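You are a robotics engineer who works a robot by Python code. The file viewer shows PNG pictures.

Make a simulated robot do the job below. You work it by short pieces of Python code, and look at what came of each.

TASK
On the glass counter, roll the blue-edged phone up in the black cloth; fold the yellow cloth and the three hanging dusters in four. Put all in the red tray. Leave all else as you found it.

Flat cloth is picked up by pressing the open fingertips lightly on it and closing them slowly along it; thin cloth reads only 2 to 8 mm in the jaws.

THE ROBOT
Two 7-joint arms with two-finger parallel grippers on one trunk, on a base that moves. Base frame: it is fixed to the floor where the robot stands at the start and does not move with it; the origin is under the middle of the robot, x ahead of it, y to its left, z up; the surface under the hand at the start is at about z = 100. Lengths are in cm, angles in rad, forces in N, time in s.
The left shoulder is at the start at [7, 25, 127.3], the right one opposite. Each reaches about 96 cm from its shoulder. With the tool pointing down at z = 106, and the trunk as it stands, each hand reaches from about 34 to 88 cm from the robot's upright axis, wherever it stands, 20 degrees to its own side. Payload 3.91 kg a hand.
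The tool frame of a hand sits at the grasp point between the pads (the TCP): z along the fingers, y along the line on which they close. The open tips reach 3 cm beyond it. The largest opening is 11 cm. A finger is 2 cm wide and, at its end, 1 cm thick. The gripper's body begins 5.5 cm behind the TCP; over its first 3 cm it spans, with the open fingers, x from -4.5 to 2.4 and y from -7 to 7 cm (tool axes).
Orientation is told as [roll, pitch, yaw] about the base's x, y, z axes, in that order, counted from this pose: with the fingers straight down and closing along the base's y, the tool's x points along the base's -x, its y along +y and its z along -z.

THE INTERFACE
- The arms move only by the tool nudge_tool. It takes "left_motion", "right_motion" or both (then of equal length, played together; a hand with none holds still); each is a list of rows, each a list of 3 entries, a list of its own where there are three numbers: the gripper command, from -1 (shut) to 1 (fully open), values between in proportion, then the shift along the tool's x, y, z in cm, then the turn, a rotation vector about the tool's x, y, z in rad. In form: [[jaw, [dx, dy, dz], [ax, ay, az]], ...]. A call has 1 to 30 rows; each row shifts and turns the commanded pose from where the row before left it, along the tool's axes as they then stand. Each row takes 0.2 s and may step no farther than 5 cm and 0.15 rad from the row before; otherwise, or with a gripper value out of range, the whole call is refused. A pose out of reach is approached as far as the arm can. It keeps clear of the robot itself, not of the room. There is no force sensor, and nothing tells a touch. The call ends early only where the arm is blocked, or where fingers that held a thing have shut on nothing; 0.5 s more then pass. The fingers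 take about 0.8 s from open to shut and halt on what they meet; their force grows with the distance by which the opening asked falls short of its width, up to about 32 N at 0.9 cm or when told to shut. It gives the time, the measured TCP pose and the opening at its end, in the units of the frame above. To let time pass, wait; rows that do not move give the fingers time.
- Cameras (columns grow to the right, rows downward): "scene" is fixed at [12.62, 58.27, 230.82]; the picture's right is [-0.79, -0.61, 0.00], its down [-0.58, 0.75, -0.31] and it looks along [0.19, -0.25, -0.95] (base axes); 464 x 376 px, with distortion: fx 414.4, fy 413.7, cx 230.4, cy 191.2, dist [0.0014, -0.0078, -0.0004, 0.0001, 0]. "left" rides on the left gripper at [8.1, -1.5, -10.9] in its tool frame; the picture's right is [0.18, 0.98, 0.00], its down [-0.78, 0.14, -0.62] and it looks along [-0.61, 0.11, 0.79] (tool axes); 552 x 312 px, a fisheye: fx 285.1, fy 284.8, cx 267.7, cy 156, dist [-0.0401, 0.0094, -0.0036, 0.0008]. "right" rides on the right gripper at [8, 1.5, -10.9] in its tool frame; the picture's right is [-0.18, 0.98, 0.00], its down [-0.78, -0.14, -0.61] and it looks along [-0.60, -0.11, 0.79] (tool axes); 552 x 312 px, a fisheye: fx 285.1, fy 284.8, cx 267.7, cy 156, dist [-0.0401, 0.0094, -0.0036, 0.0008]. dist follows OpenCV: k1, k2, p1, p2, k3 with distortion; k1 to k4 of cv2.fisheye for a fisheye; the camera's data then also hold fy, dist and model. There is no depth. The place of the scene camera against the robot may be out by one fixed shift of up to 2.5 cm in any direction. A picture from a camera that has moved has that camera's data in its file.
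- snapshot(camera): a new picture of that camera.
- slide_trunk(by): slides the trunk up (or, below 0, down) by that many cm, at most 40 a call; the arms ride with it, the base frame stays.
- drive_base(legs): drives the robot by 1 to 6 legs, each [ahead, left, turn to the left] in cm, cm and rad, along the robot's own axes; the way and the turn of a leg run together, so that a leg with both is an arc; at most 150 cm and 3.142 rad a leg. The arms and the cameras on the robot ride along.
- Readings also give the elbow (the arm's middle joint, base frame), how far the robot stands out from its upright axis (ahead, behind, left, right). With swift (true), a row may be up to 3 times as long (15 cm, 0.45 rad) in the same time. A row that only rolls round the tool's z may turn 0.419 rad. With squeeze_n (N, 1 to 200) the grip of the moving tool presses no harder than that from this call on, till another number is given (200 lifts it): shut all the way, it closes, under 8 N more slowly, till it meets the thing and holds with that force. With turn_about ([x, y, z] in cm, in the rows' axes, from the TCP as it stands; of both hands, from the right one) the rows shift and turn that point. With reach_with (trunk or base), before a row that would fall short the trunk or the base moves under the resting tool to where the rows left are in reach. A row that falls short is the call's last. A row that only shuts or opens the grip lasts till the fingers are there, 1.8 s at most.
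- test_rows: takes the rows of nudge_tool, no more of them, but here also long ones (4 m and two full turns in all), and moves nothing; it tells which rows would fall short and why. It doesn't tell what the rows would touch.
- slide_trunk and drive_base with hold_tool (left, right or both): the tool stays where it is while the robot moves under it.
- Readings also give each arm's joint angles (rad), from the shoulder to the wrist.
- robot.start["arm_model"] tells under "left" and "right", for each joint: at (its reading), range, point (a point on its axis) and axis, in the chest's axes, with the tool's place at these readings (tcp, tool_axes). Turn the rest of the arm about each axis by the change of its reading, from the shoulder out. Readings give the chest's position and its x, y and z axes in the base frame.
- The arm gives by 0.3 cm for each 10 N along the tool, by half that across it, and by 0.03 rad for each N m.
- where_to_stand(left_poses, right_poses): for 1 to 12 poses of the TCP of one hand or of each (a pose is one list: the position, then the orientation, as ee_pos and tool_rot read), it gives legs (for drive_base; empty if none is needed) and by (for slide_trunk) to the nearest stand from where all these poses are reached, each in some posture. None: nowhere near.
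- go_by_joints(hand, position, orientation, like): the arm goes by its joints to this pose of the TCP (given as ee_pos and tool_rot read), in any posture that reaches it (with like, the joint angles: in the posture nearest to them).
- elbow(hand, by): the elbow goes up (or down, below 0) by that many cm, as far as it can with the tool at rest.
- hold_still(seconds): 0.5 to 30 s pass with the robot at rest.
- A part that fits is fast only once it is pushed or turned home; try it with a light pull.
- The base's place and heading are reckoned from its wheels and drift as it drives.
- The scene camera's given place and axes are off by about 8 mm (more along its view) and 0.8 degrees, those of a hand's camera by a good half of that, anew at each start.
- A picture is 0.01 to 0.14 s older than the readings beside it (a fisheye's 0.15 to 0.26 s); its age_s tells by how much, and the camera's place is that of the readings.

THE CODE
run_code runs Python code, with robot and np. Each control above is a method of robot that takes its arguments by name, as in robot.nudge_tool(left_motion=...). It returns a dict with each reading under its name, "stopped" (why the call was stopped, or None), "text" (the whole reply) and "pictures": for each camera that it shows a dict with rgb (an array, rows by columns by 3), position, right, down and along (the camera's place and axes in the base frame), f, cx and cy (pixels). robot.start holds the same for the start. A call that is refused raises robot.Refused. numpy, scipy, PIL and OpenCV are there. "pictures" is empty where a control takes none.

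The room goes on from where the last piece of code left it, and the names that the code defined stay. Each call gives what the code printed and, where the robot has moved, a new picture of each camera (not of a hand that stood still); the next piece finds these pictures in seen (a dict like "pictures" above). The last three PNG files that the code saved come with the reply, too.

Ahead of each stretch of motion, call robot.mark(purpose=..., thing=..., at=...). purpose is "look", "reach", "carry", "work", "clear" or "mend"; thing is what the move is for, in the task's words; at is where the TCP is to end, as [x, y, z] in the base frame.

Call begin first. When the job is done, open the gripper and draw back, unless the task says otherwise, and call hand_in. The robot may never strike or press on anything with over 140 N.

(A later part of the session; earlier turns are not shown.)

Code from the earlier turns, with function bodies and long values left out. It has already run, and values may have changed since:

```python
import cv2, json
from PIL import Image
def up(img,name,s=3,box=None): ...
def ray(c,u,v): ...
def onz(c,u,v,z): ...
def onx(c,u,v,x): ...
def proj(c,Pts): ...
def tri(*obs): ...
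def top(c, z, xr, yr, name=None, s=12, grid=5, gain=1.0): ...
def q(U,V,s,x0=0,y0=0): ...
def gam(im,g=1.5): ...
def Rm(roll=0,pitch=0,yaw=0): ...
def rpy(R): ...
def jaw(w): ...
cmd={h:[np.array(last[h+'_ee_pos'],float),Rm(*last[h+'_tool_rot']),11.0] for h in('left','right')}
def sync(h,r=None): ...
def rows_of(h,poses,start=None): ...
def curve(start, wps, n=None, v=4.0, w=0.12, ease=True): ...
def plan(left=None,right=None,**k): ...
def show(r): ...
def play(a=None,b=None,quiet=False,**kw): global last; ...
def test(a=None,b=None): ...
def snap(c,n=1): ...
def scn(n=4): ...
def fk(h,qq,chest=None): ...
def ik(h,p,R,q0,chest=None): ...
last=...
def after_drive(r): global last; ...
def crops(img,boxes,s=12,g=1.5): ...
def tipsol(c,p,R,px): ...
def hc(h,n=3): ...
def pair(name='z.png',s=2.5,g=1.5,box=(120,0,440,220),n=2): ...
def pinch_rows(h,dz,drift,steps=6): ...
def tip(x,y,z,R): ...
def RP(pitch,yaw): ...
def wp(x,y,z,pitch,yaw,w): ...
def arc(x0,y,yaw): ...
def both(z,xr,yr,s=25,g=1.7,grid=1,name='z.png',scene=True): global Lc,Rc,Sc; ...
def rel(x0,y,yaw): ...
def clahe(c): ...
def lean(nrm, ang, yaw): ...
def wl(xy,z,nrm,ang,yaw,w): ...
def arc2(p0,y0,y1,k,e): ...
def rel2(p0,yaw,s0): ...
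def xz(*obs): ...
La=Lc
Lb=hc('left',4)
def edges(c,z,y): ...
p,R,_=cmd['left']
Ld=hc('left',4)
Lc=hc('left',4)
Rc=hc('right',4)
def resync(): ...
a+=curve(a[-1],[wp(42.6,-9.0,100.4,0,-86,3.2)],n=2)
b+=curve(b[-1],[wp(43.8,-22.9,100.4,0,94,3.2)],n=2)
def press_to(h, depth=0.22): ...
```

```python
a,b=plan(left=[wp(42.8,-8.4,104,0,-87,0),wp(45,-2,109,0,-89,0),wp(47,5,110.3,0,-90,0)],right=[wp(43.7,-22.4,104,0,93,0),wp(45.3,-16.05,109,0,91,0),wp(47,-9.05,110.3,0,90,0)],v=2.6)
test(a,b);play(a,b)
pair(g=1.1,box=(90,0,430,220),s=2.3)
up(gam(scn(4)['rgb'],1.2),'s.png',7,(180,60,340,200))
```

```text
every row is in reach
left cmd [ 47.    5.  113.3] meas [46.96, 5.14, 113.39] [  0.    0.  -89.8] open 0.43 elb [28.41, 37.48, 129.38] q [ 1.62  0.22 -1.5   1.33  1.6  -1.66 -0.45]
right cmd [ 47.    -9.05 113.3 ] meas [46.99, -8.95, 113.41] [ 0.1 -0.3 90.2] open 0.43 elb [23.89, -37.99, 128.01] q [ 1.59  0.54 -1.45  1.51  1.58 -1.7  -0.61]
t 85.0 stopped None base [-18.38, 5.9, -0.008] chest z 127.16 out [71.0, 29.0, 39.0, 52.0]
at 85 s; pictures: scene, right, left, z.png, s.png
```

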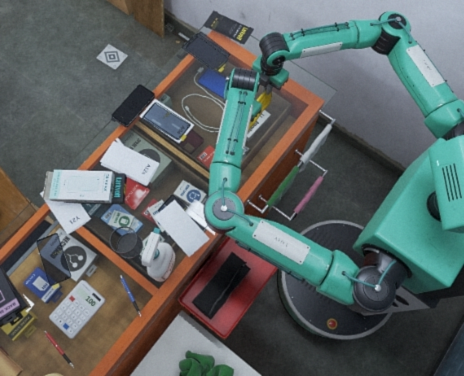

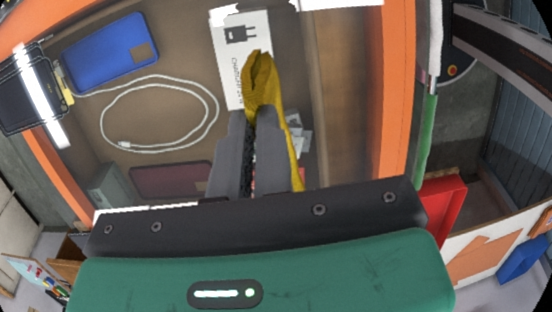

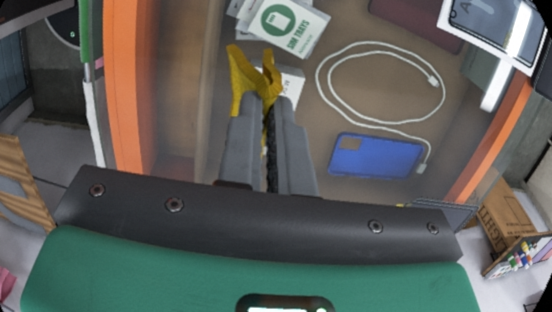

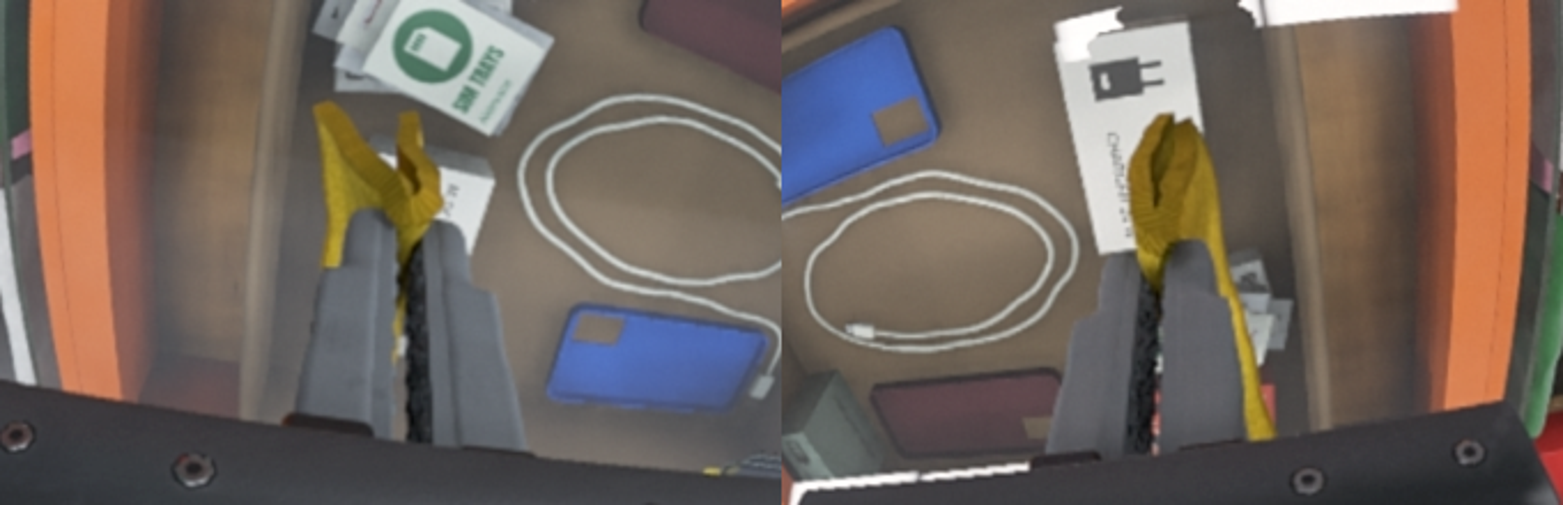

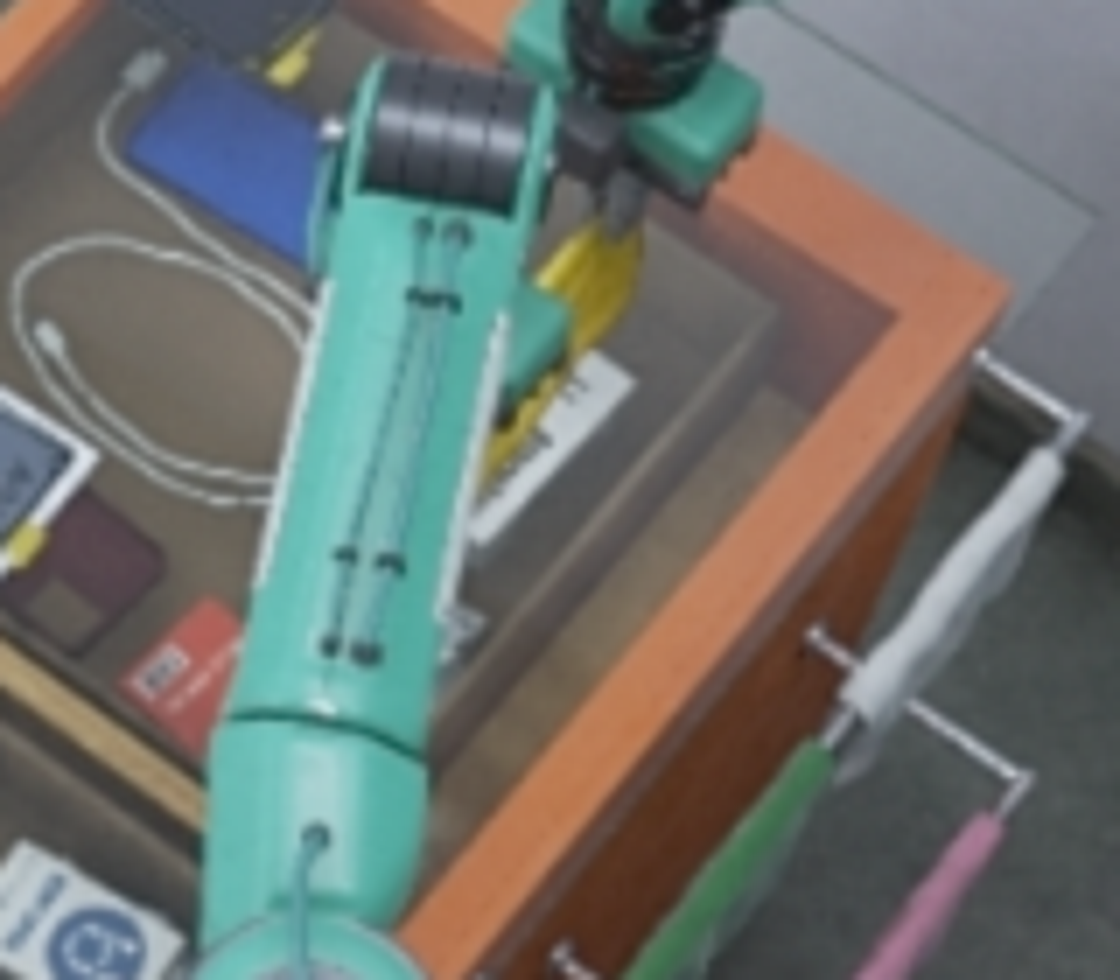

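```python
robot.mark(purpose='work',thing='yellow cloth',at=[48.2,-4,104.2])
def lay(y,yaw): return [wp(41,y-2,110.3,0,yaw,0),wp(36,y-.3,109.8,6,yaw,0),wp(36.8,y,108.3,16,yaw,0),wp(39.8,y,106,26,yaw,0),wp(43.2,y,103.6,33,yaw,0),wp(46.5,y,101.9,36,yaw,0)]
a,b=plan(left=lay(10,-90),right=lay(-4.05,90),v=2.6)
test(a,b);play(a,b)
pair(g=1.1,box=(90,0,430,220),s=2.3)
```

```text
every row is in reach
left cmd [ 48.26  10.   104.33] meas [48.31, 10.11, 104.46] [-35.8   0.2 -89.9] open 0.43 elb [28.81, 31.5, 124.01] q [ 1.48  0.07 -1.62  0.74  1.95 -1.95 -0.84]
right cmd [ 48.26  -4.05 104.33] meas [48.29, -3.88, 104.4] [35.7 -0.3 89.8] open 0.43 elb [28.2, -24.5, 124.4] q [ 1.5   0.18 -1.64  0.83  1.96 -1.94 -0.87]
t 88.4 stopped None base [-18.38, 5.9, -0.008] chest z 127.45 out [84.0, 29.0, 33.0, 38.0]
at 88 s; pictures: scene, right, left, z.png
```

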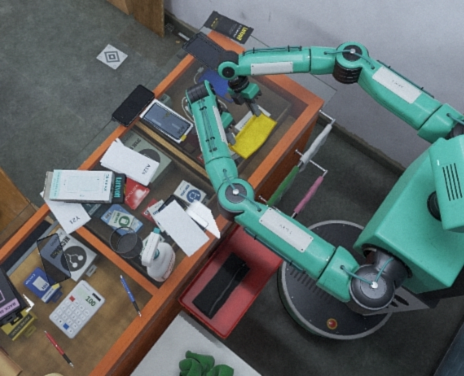

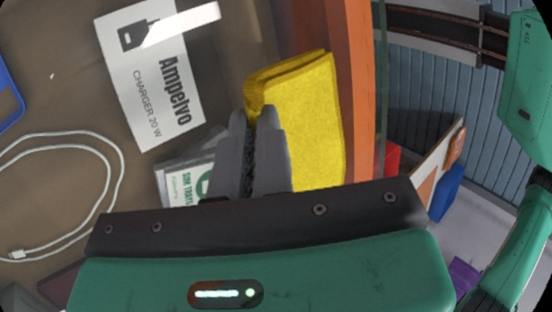

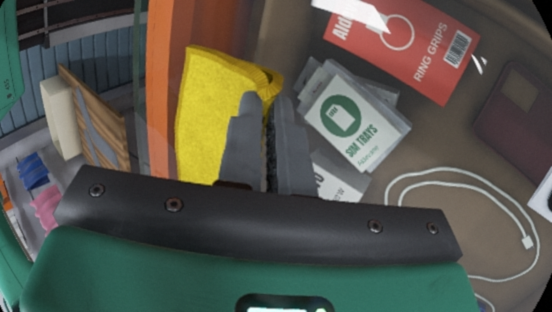

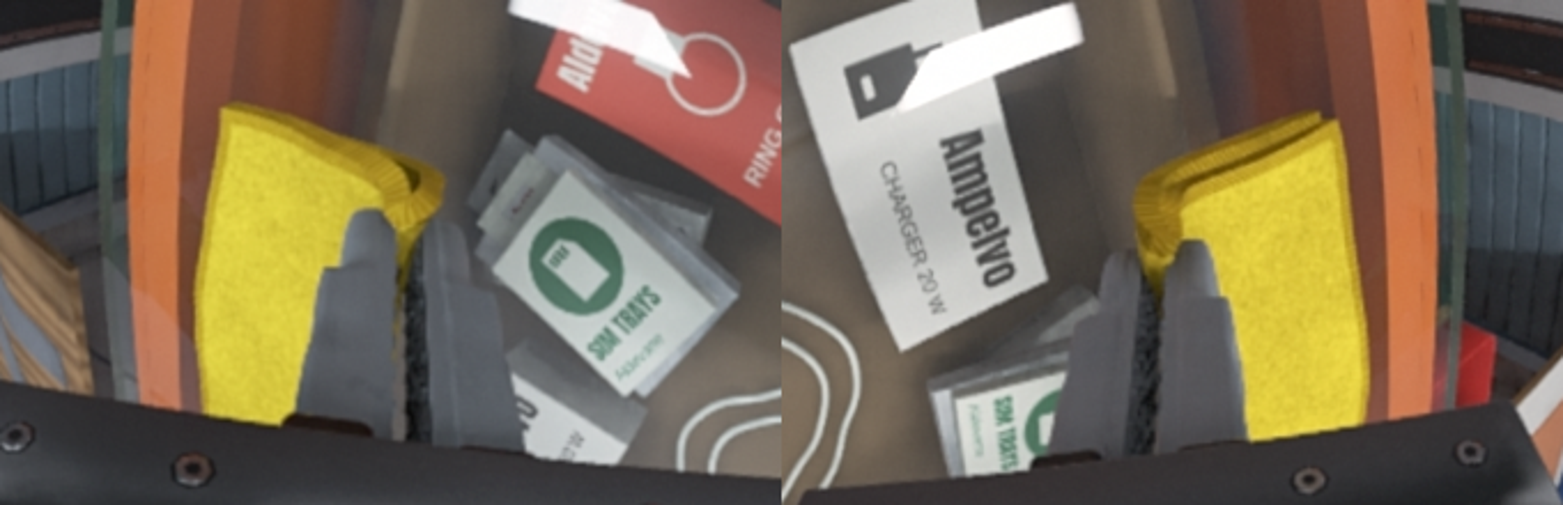

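```python
robot.mark(purpose='clear',thing='yellow cloth',at=[48.5,-4,108])
def rel3(y,yaw): return [wp(46.7,y,102.0,35,yaw,1.0),wp(47.0,y,102.2,33,yaw,2.0),wp(47.8,y,103.2,27,yaw,2.6),wp(48,y,105,20,yaw,3.2)]
a=rel3(10,-90);b=rel3(-4.05,90)
a2=curve(a[-1],[wp(45,9,106.3,5,-55,4),wp(42.5,3.2,104.2,0,0,4.4)],w=.145);b2=curve(b[-1],[wp(39,-13,106.5,4,90,3.5),wp(27,-19.5,105,0,90,4)],n=len(a2))
a+=a2;b+=b2
robot.mark(purpose='reach',thing='yellow cloth',at=[42.5,3,103.8])
test(a,b);play(a,b)
Lc=hc('left',4);Rc=hc('right',4)
top(Lc,101,(34,52),(-10,16),'l.png',s=35,grid=1)
up(gam(Rc['rgb'],1.1),'r.png',2.5)
```

```text
every row is in reach
left cmd [ 42.5   3.2 107.2] meas [42.48, 3.38, 107.23] [-0.1  0.   0. ] open 4.21 elb [28.2, 37.7, 130.79] q [ 1.67  0.22 -1.72  1.47  1.68 -1.45  1.24]
right cmd [ 27.  -19.5 108. ] meas [26.99, -19.43, 108.05] [-0.2 -0.1 89.8] open 3.81 elb [10.32, -52.7, 128.78] q [ 1.65  1.04 -1.66  2.22  1.58 -1.52 -0.39]
t 92.3 stopped None base [-18.38, 5.9, -0.008] chest z 127.21 out [66.0, 29.0, 39.0, 66.0]
at 92 s; pictures: scene, right, left, l.png, r.png
```

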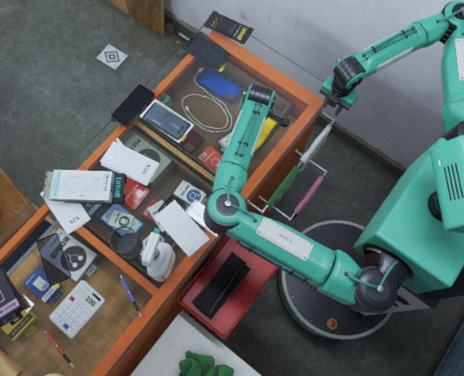

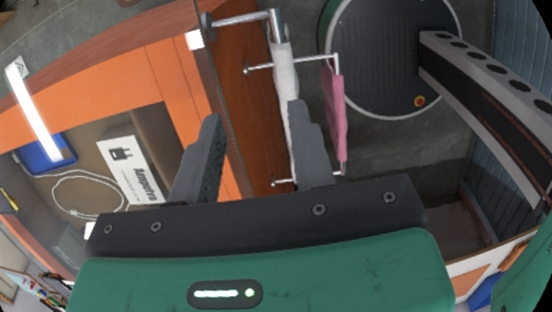

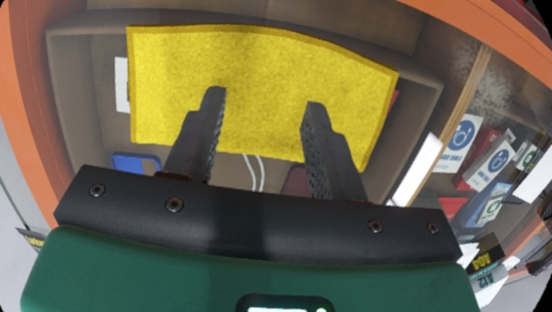

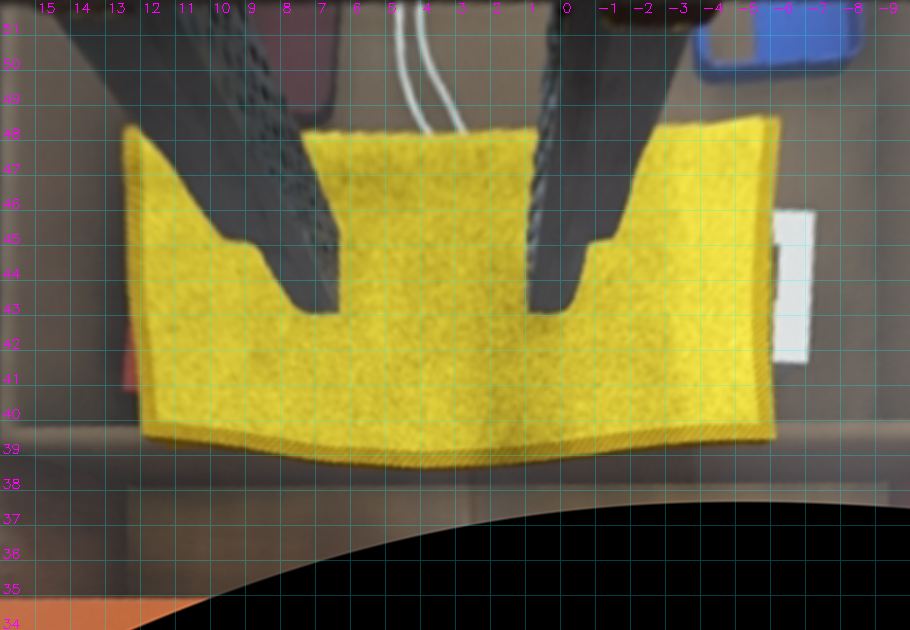

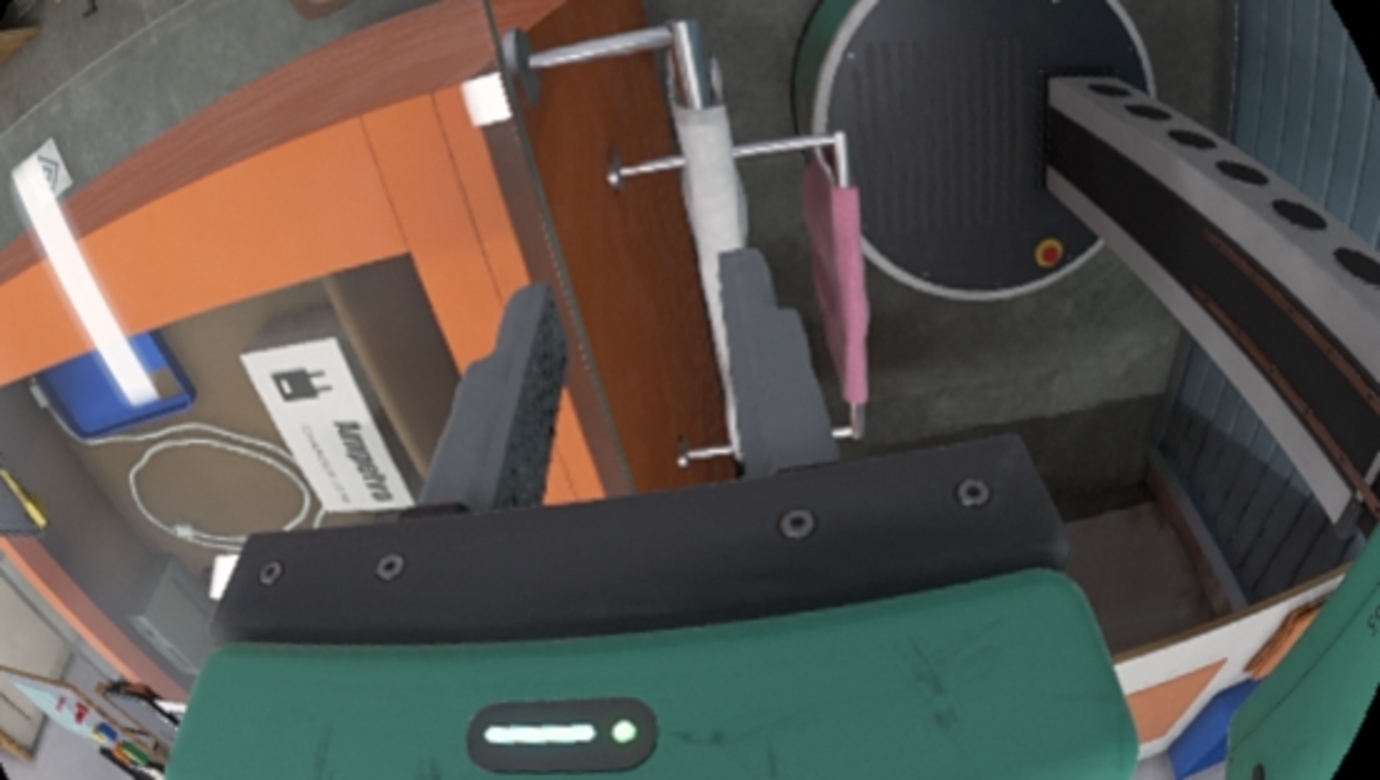

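```python
resync()
a,b=plan(left=[wp(43.6,3.1,102,0,0,4.6)],n=2)
a+=curve(a[-1],[wp(43.6,3.1,100.75,0,0,4.6)],n=2)
play(a,None)
robot.mark(purpose='work',thing='yellow cloth',at=[43.6,3.1,103.8])
play(pinch_rows('left',press_to('left'),[0,0,0],7),None)
up(gam(snap('left',3)['rgb'],1.1),'l.png',4,(100,0,440,200))
```

```text
left cmd [ 43.6    3.1  103.75] meas [43.65, 3.01, 104.03] [0.1 0.  0. ] open 4.62 elb [28.5, 36.71, 128.69] q [ 1.62  0.2  -1.74  1.42  1.64 -1.42  1.21]
right cmd [ 26.99 -19.43 108.05] meas [26.94, -19.46, 108.06] [-0.2 -0.1 89.8] open 3.81 elb [10.32, -52.7, 128.78] q [ 1.65  1.04 -1.66  2.22  1.58 -1.52 -0.39]
t 93.6 stopped None base [-18.38, 5.9, -0.008] chest z 127.22 out [67.0, 29.0, 38.0, 66.0]
left cmd [ 43.6    3.1  103.81] meas [43.69, 2.99, 104.07] [ 0.3 -0.1 -0.1] open 0.89 elb [28.49, 36.58, 128.8] q [ 1.62  0.2  -1.74  1.41  1.64 -1.42  1.21]
right cmd [ 26.99 -19.43 108.05] meas [26.97, -19.45, 108.05] [-0.2 -0.1 89.8] open 3.81 elb [10.32, -52.7, 128.78] q [ 1.65  1.04 -1.66  2.22  1.58 -1.52 -0.39]
t 95.9 stopped None base [-18.38, 5.9, -0.008] chest z 127.21 out [67.0, 29.0, 38.0, 66.0]
at 96 s; pictures: scene, left, l.png
```

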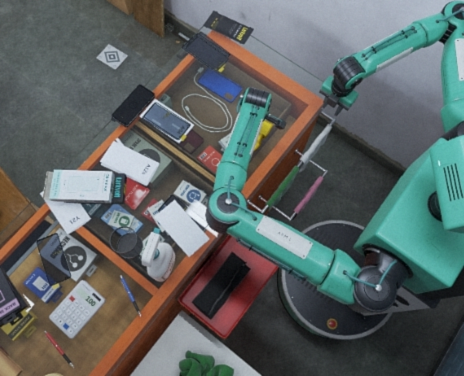

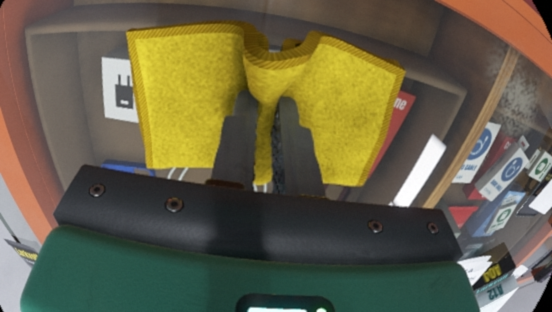

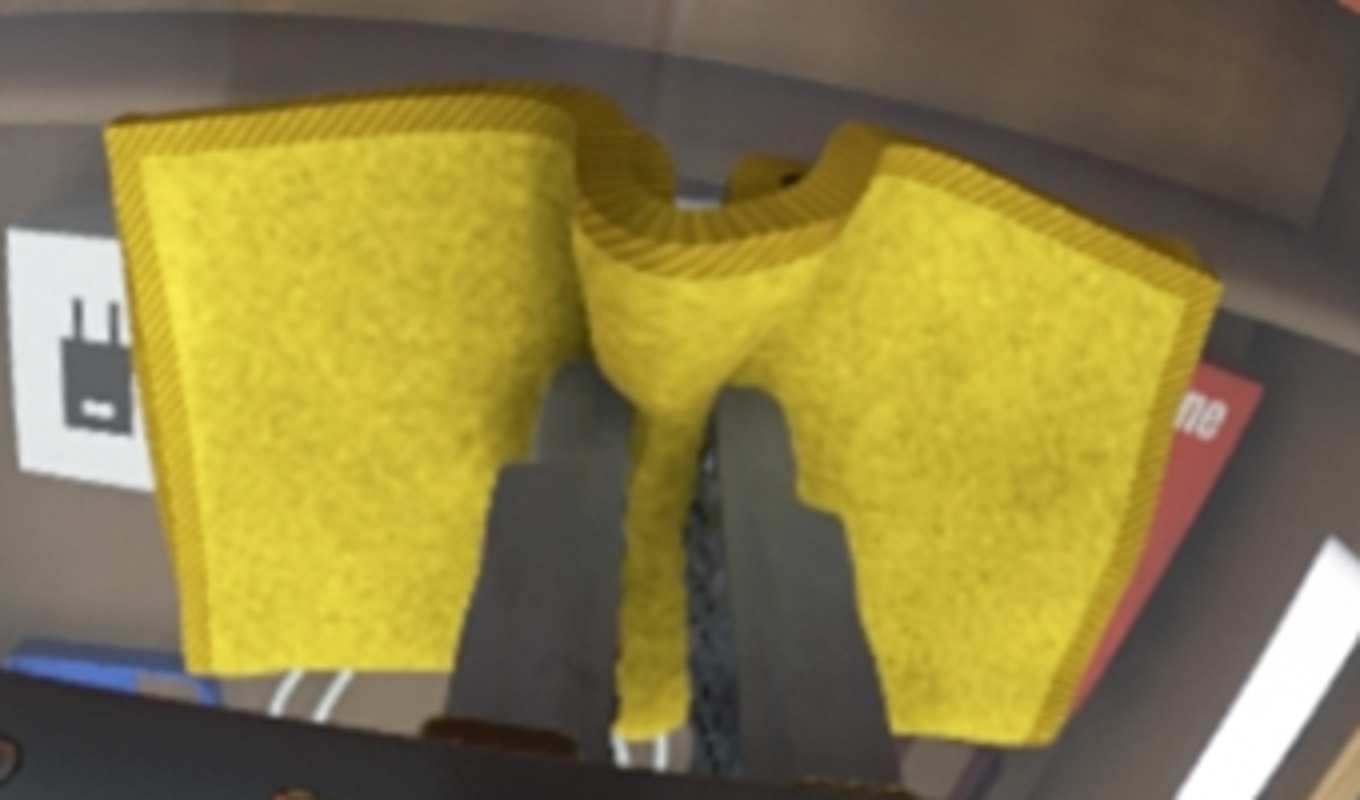

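```python
a,b=plan(left=[wp(43.5,3.2,104,0,0,0),wp(42,5,109.8,0,0,0)],v=2.4)
play(a,None)
up(gam(snap('left',3)['rgb'],1.1),'l.png',4,(100,0,440,200))
up(gam(snap('right',3)['rgb'],1.1),'r.png',2.5)
up(gam(scn(4)['rgb'],1.2),'s.png',7,(180,60,340,200))
```

```text
left cmd [ 42.    5.  112.8] meas [42.08, 5.0, 112.87] [ 0.3 -0.1 -0.2] open 0.81 elb [27.49, 39.29, 133.7] q [ 1.74  0.26 -1.68  1.51  1.73 -1.52  1.23]
right cmd [ 26.99 -19.43 108.05] meas [26.99, -19.46, 108.04] [-0.2 -0.1 89.8] open 3.81 elb [10.32, -52.7, 128.78] q [ 1.65  1.04 -1.66  2.22  1.58 -1.52 -0.39]
t 97.9 stopped None base [-18.38, 5.9, -0.008] chest z 127.19 out [65.0, 29.0, 40.0, 66.0]
at 99 s; pictures: scene, left, l.png, r.png, s.png
```

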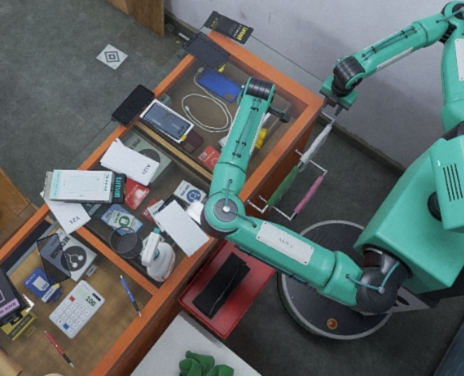

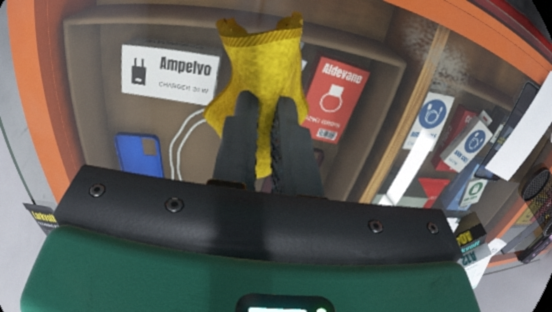

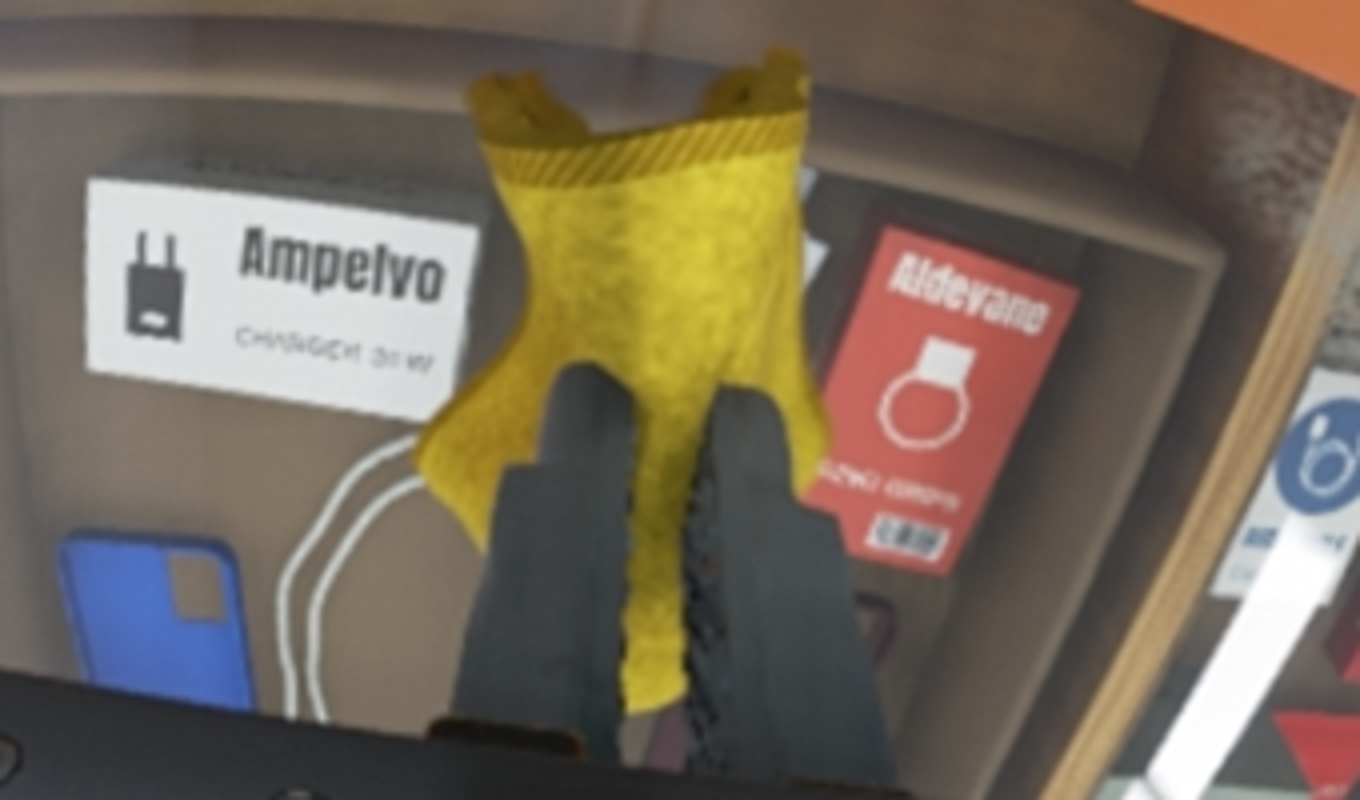

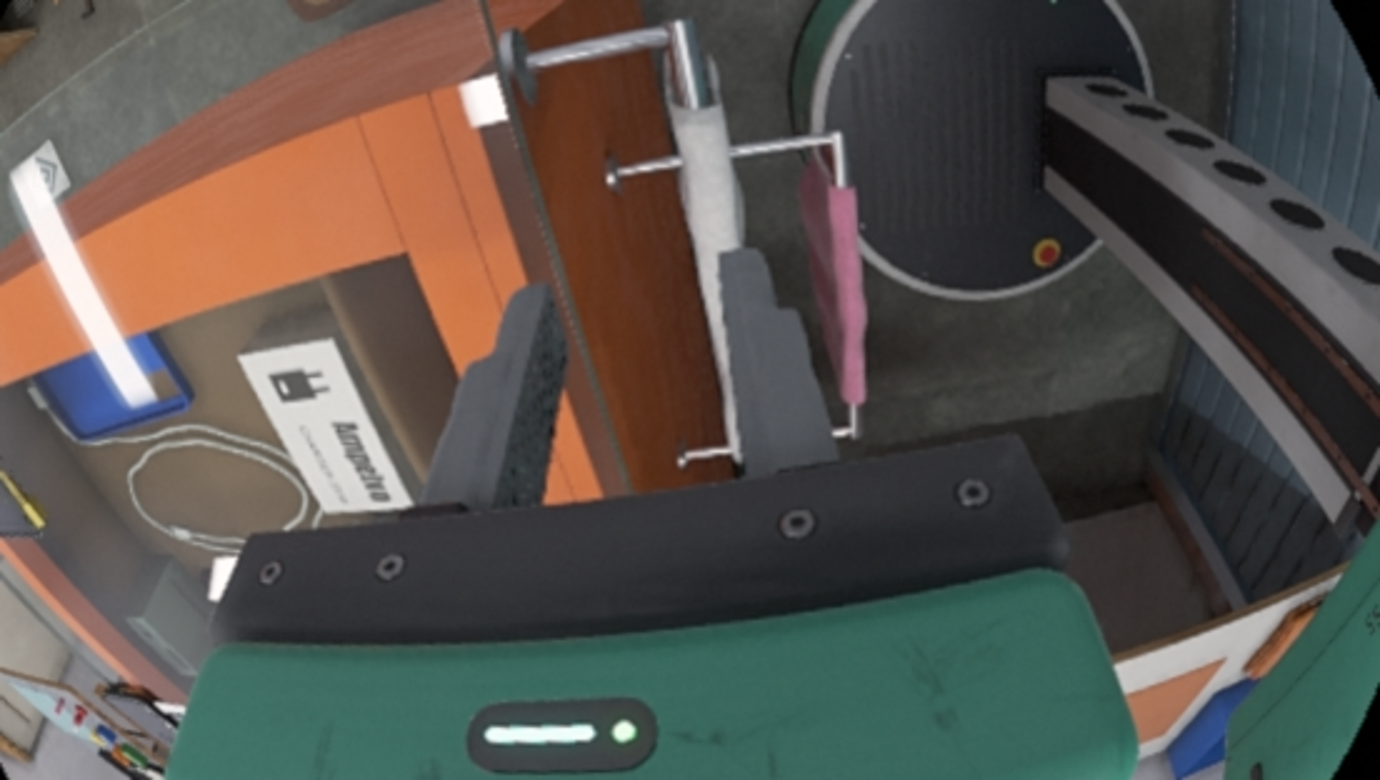

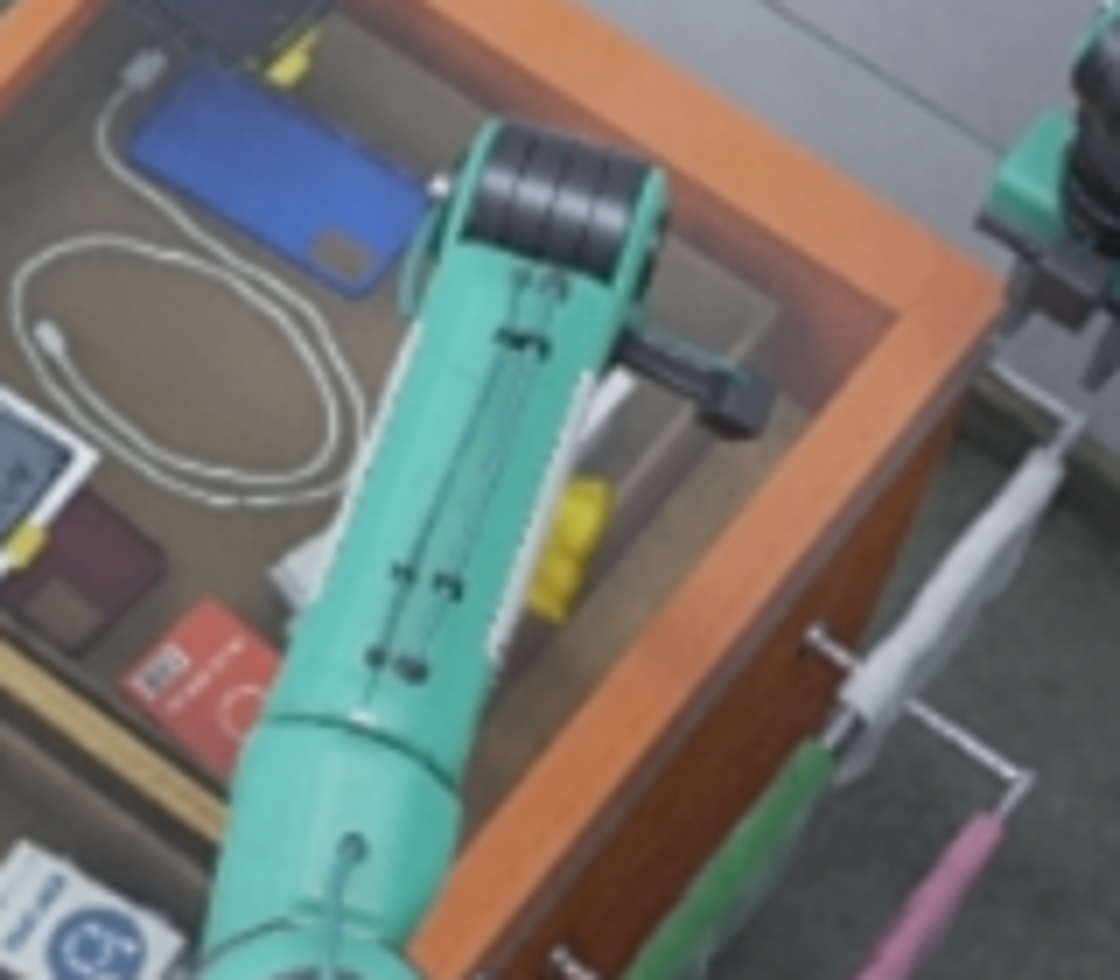

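```python
robot.mark(purpose='work',thing='yellow cloth',at=[41,19.4,104.6])
NY=np.array([0,1.,0])
a,b=plan(left=[wl((41.7,5.8),109.3,NY,22,0,0),wl((41.4,8),107.8,NY,36,0,0),wl((41.2,11.5),105.6,NY,41,0,0),wl((41,15),103.5,NY,42,0,0),wl((41,17.5),102.4,NY,42,0,0)],v=2.2,w=.13)
test(a,None);play(a,None)
up(gam(snap('left',3)['rgb'],1.1),'l.png',4,(60,0,400,200))
up(gam(scn(4)['rgb'],1.2),'s.png',7,(160,90,320,230))
```

```text
every row is in reach
left cmd [ 41.    19.51 104.63] meas [41.09, 19.5, 104.64] [-42.    0.1  -0.1] open 0.78 elb [15.9, 59.7, 120.29] q [ 1.3   0.86 -1.42  1.75  1.92 -1.    0.72]
right cmd [ 26.99 -19.43 108.05] meas [26.97, -19.35, 108.05] [-0.2  0.  89.8] open 3.81 elb [10.32, -52.7, 128.78] q [ 1.65  1.04 -1.66  2.22  1.58 -1.52 -0.39]
t 102.3 stopped None base [-18.38, 5.9, -0.008] chest z 127.27 out [65.0, 29.0, 62.0, 66.0]
at 102 s; pictures: scene, left, l.png, s.png
```

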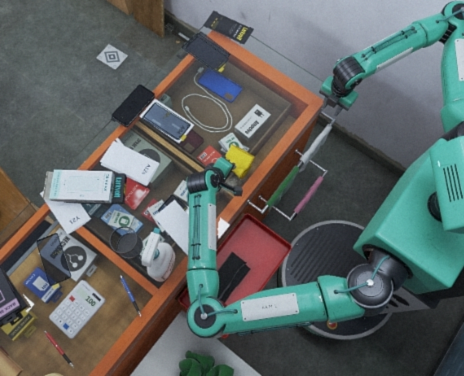

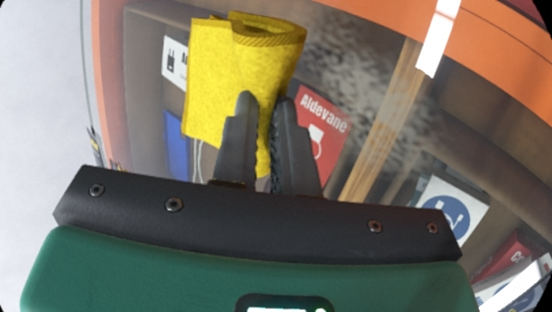

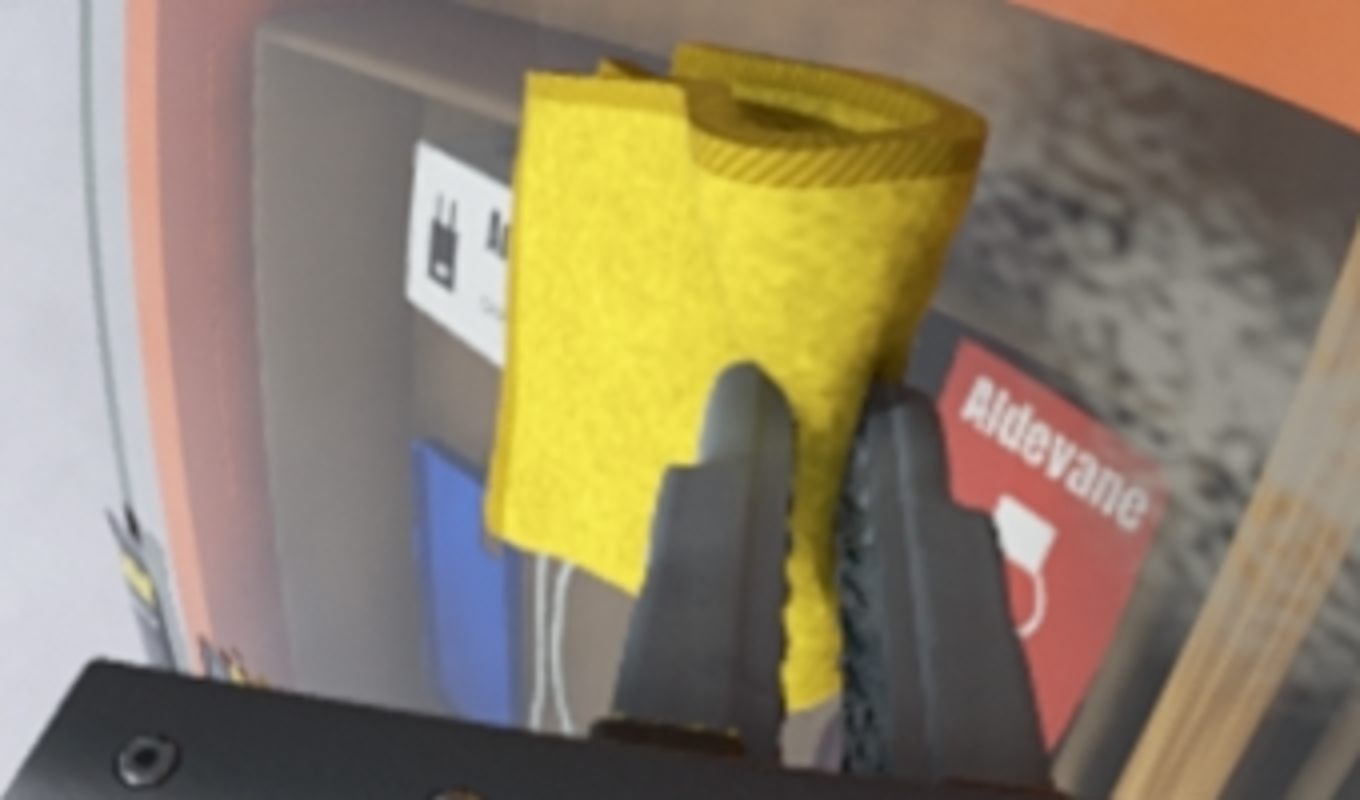

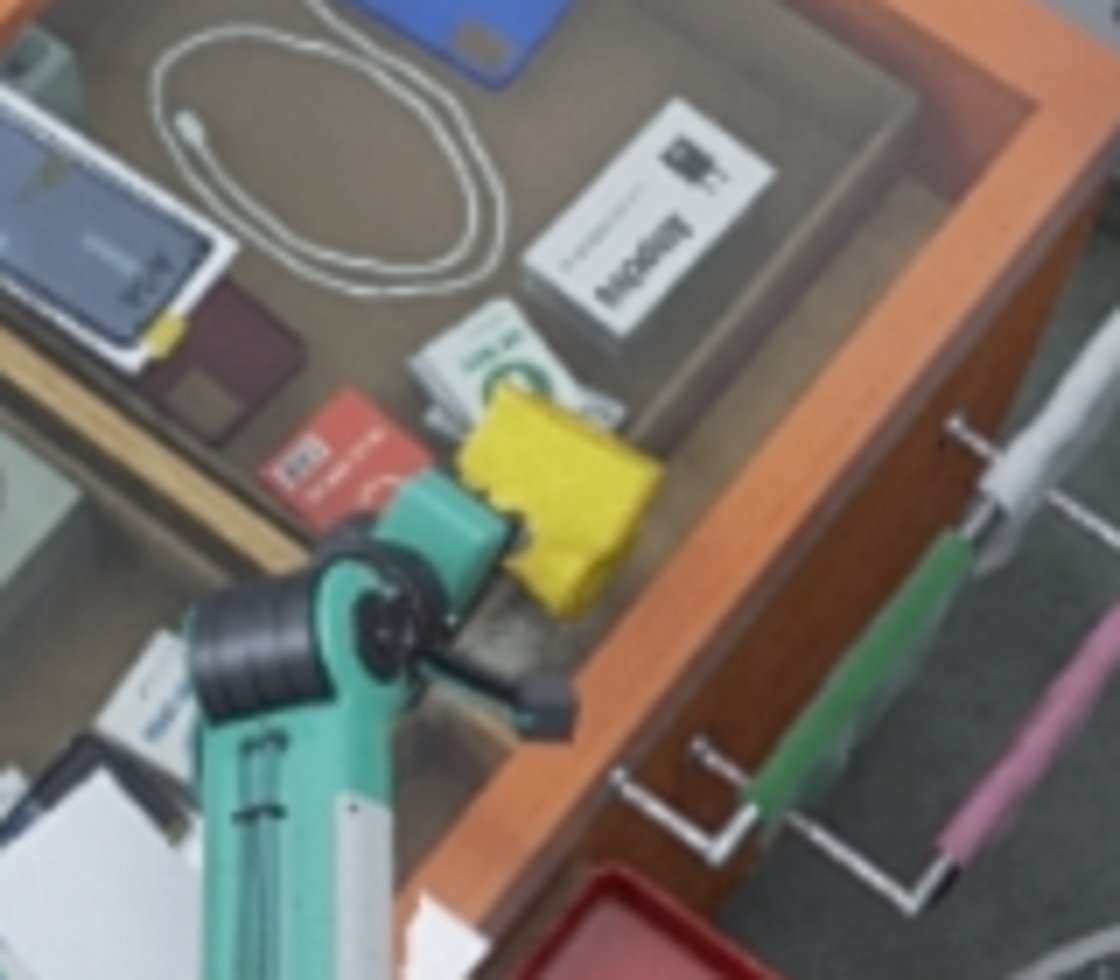

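```python
robot.mark(purpose='clear',thing='yellow cloth',at=[41,15.5,107.5])
a=[wl((41,17.7),102.5,NY,41,0,1.3),wl((41,18),102.7,NY,39,0,2.2),wl((41,18.8),103.6,NY,33,0,3),wl((41,19),105,NY,26,0,4)]
a+=curve(a[-1],[wl((41,15.5),104.8,NY,0,0,5.5)],w=.14)
play(a,None)
Lc=hc('left',4);Sc=scn(6)
Image.fromarray(np.hstack([top(Lc,101.3,(33,51),(6,24),None,s=40,grid=1),top(Sc,101.3,(33,51),(6,24),None,s=40,grid=1)])).save('z.png')
up(gam(Lc['rgb'],1.1),'l.png',4,(100,0,440,200))
```

```text
left cmd [ 41.   15.5 107.8] meas [41.06, 15.41, 107.96] [0.1 0.1 0.1] open 5.56 elb [24.7, 48.8, 129.61] q [ 1.64  0.52 -1.66  1.7   1.62 -1.5   1.18]
right cmd [ 26.99 -19.43 108.05] meas [26.95, -19.37, 108.05] [-0.2  0.  89.9] open 3.81 elb [10.32, -52.7, 128.78] q [ 1.65  1.04 -1.66  2.22  1.58 -1.53 -0.39]
t 104.7 stopped None base [-18.38, 5.9, -0.008] chest z 127.28 out [64.0, 29.0, 50.0, 66.0]
at 105 s; pictures: scene, left, z.png, l.png
```

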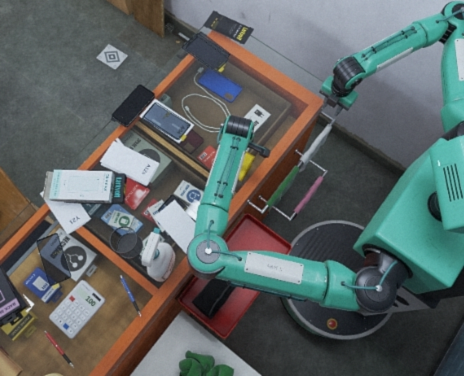

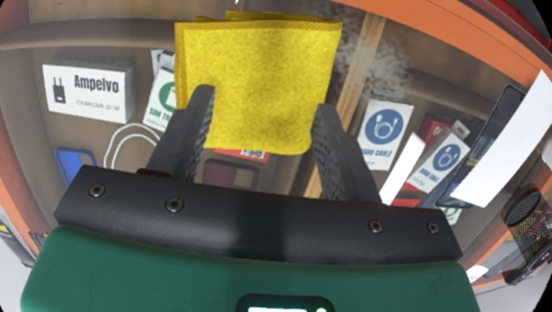

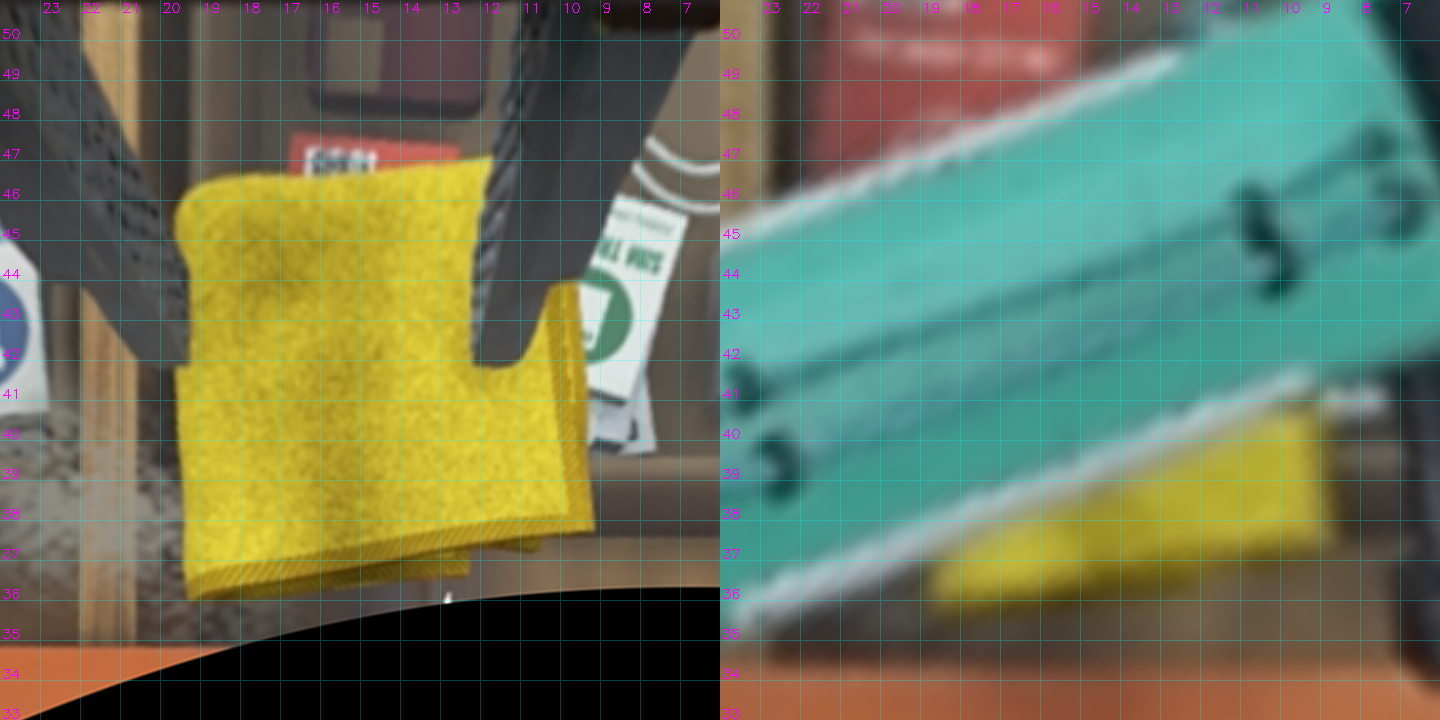

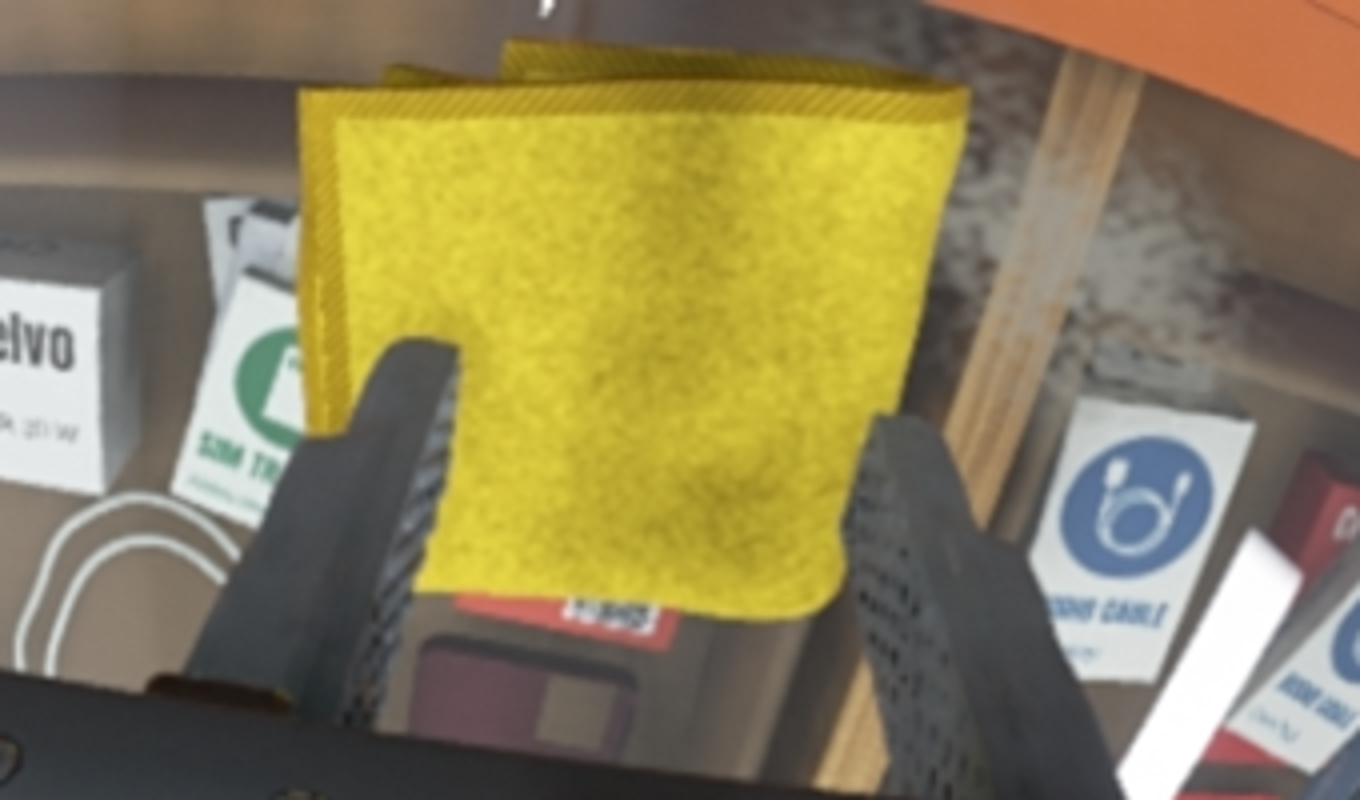

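```python
resync()
robot.mark(purpose='work',thing='yellow cloth',at=[40.6,15.8,103.6])
yw=2
a,b=plan(left=[wp(40.6,14.45,102.8,0,yw,11)],n=3)
a+=[a[-1]]+curve(a[-1],[wp(40.6,14.45,100.6,0,yw,11)],n=3)
play(a,None,quiet=True); print(last['left_ee_pos'])
i0=snap('left',2)['rgb']
a=[wp(40.6,19.7-w/2,100.6,0,yw,w) for w in (10.3,9.7,9.1,8.5,7.9,7.4,7.4)]
play(a,None)
i1=snap('left',2)['rgb']
up(gam(np.vstack([i0[0:190,90:450],i1[0:190,90:450]]),1.1),'l.png',3.2)
```

```text
[40.59, 14.48, 103.53]
left cmd [ 40.6  16.  103.6] meas [40.62, 16.03, 103.51] [0.1 0.2 2.2] open 7.4 elb [24.51, 49.3, 127.51] q [ 1.59  0.53 -1.71  1.71  1.57 -1.44  1.22]
right cmd [ 26.95 -19.37 108.05] meas [26.97, -19.43, 108.04] [-0.2 -0.1 89.8] open 3.81 elb [10.29, -52.68, 128.71] q [ 1.65  1.04 -1.66  2.22  1.58 -1.53 -0.39]
t 108.6 stopped None base [-18.38, 5.9, -0.008] chest z 127.23 out [64.0, 29.0, 51.0, 66.0]
at 109 s; pictures: scene, left, l.png
```

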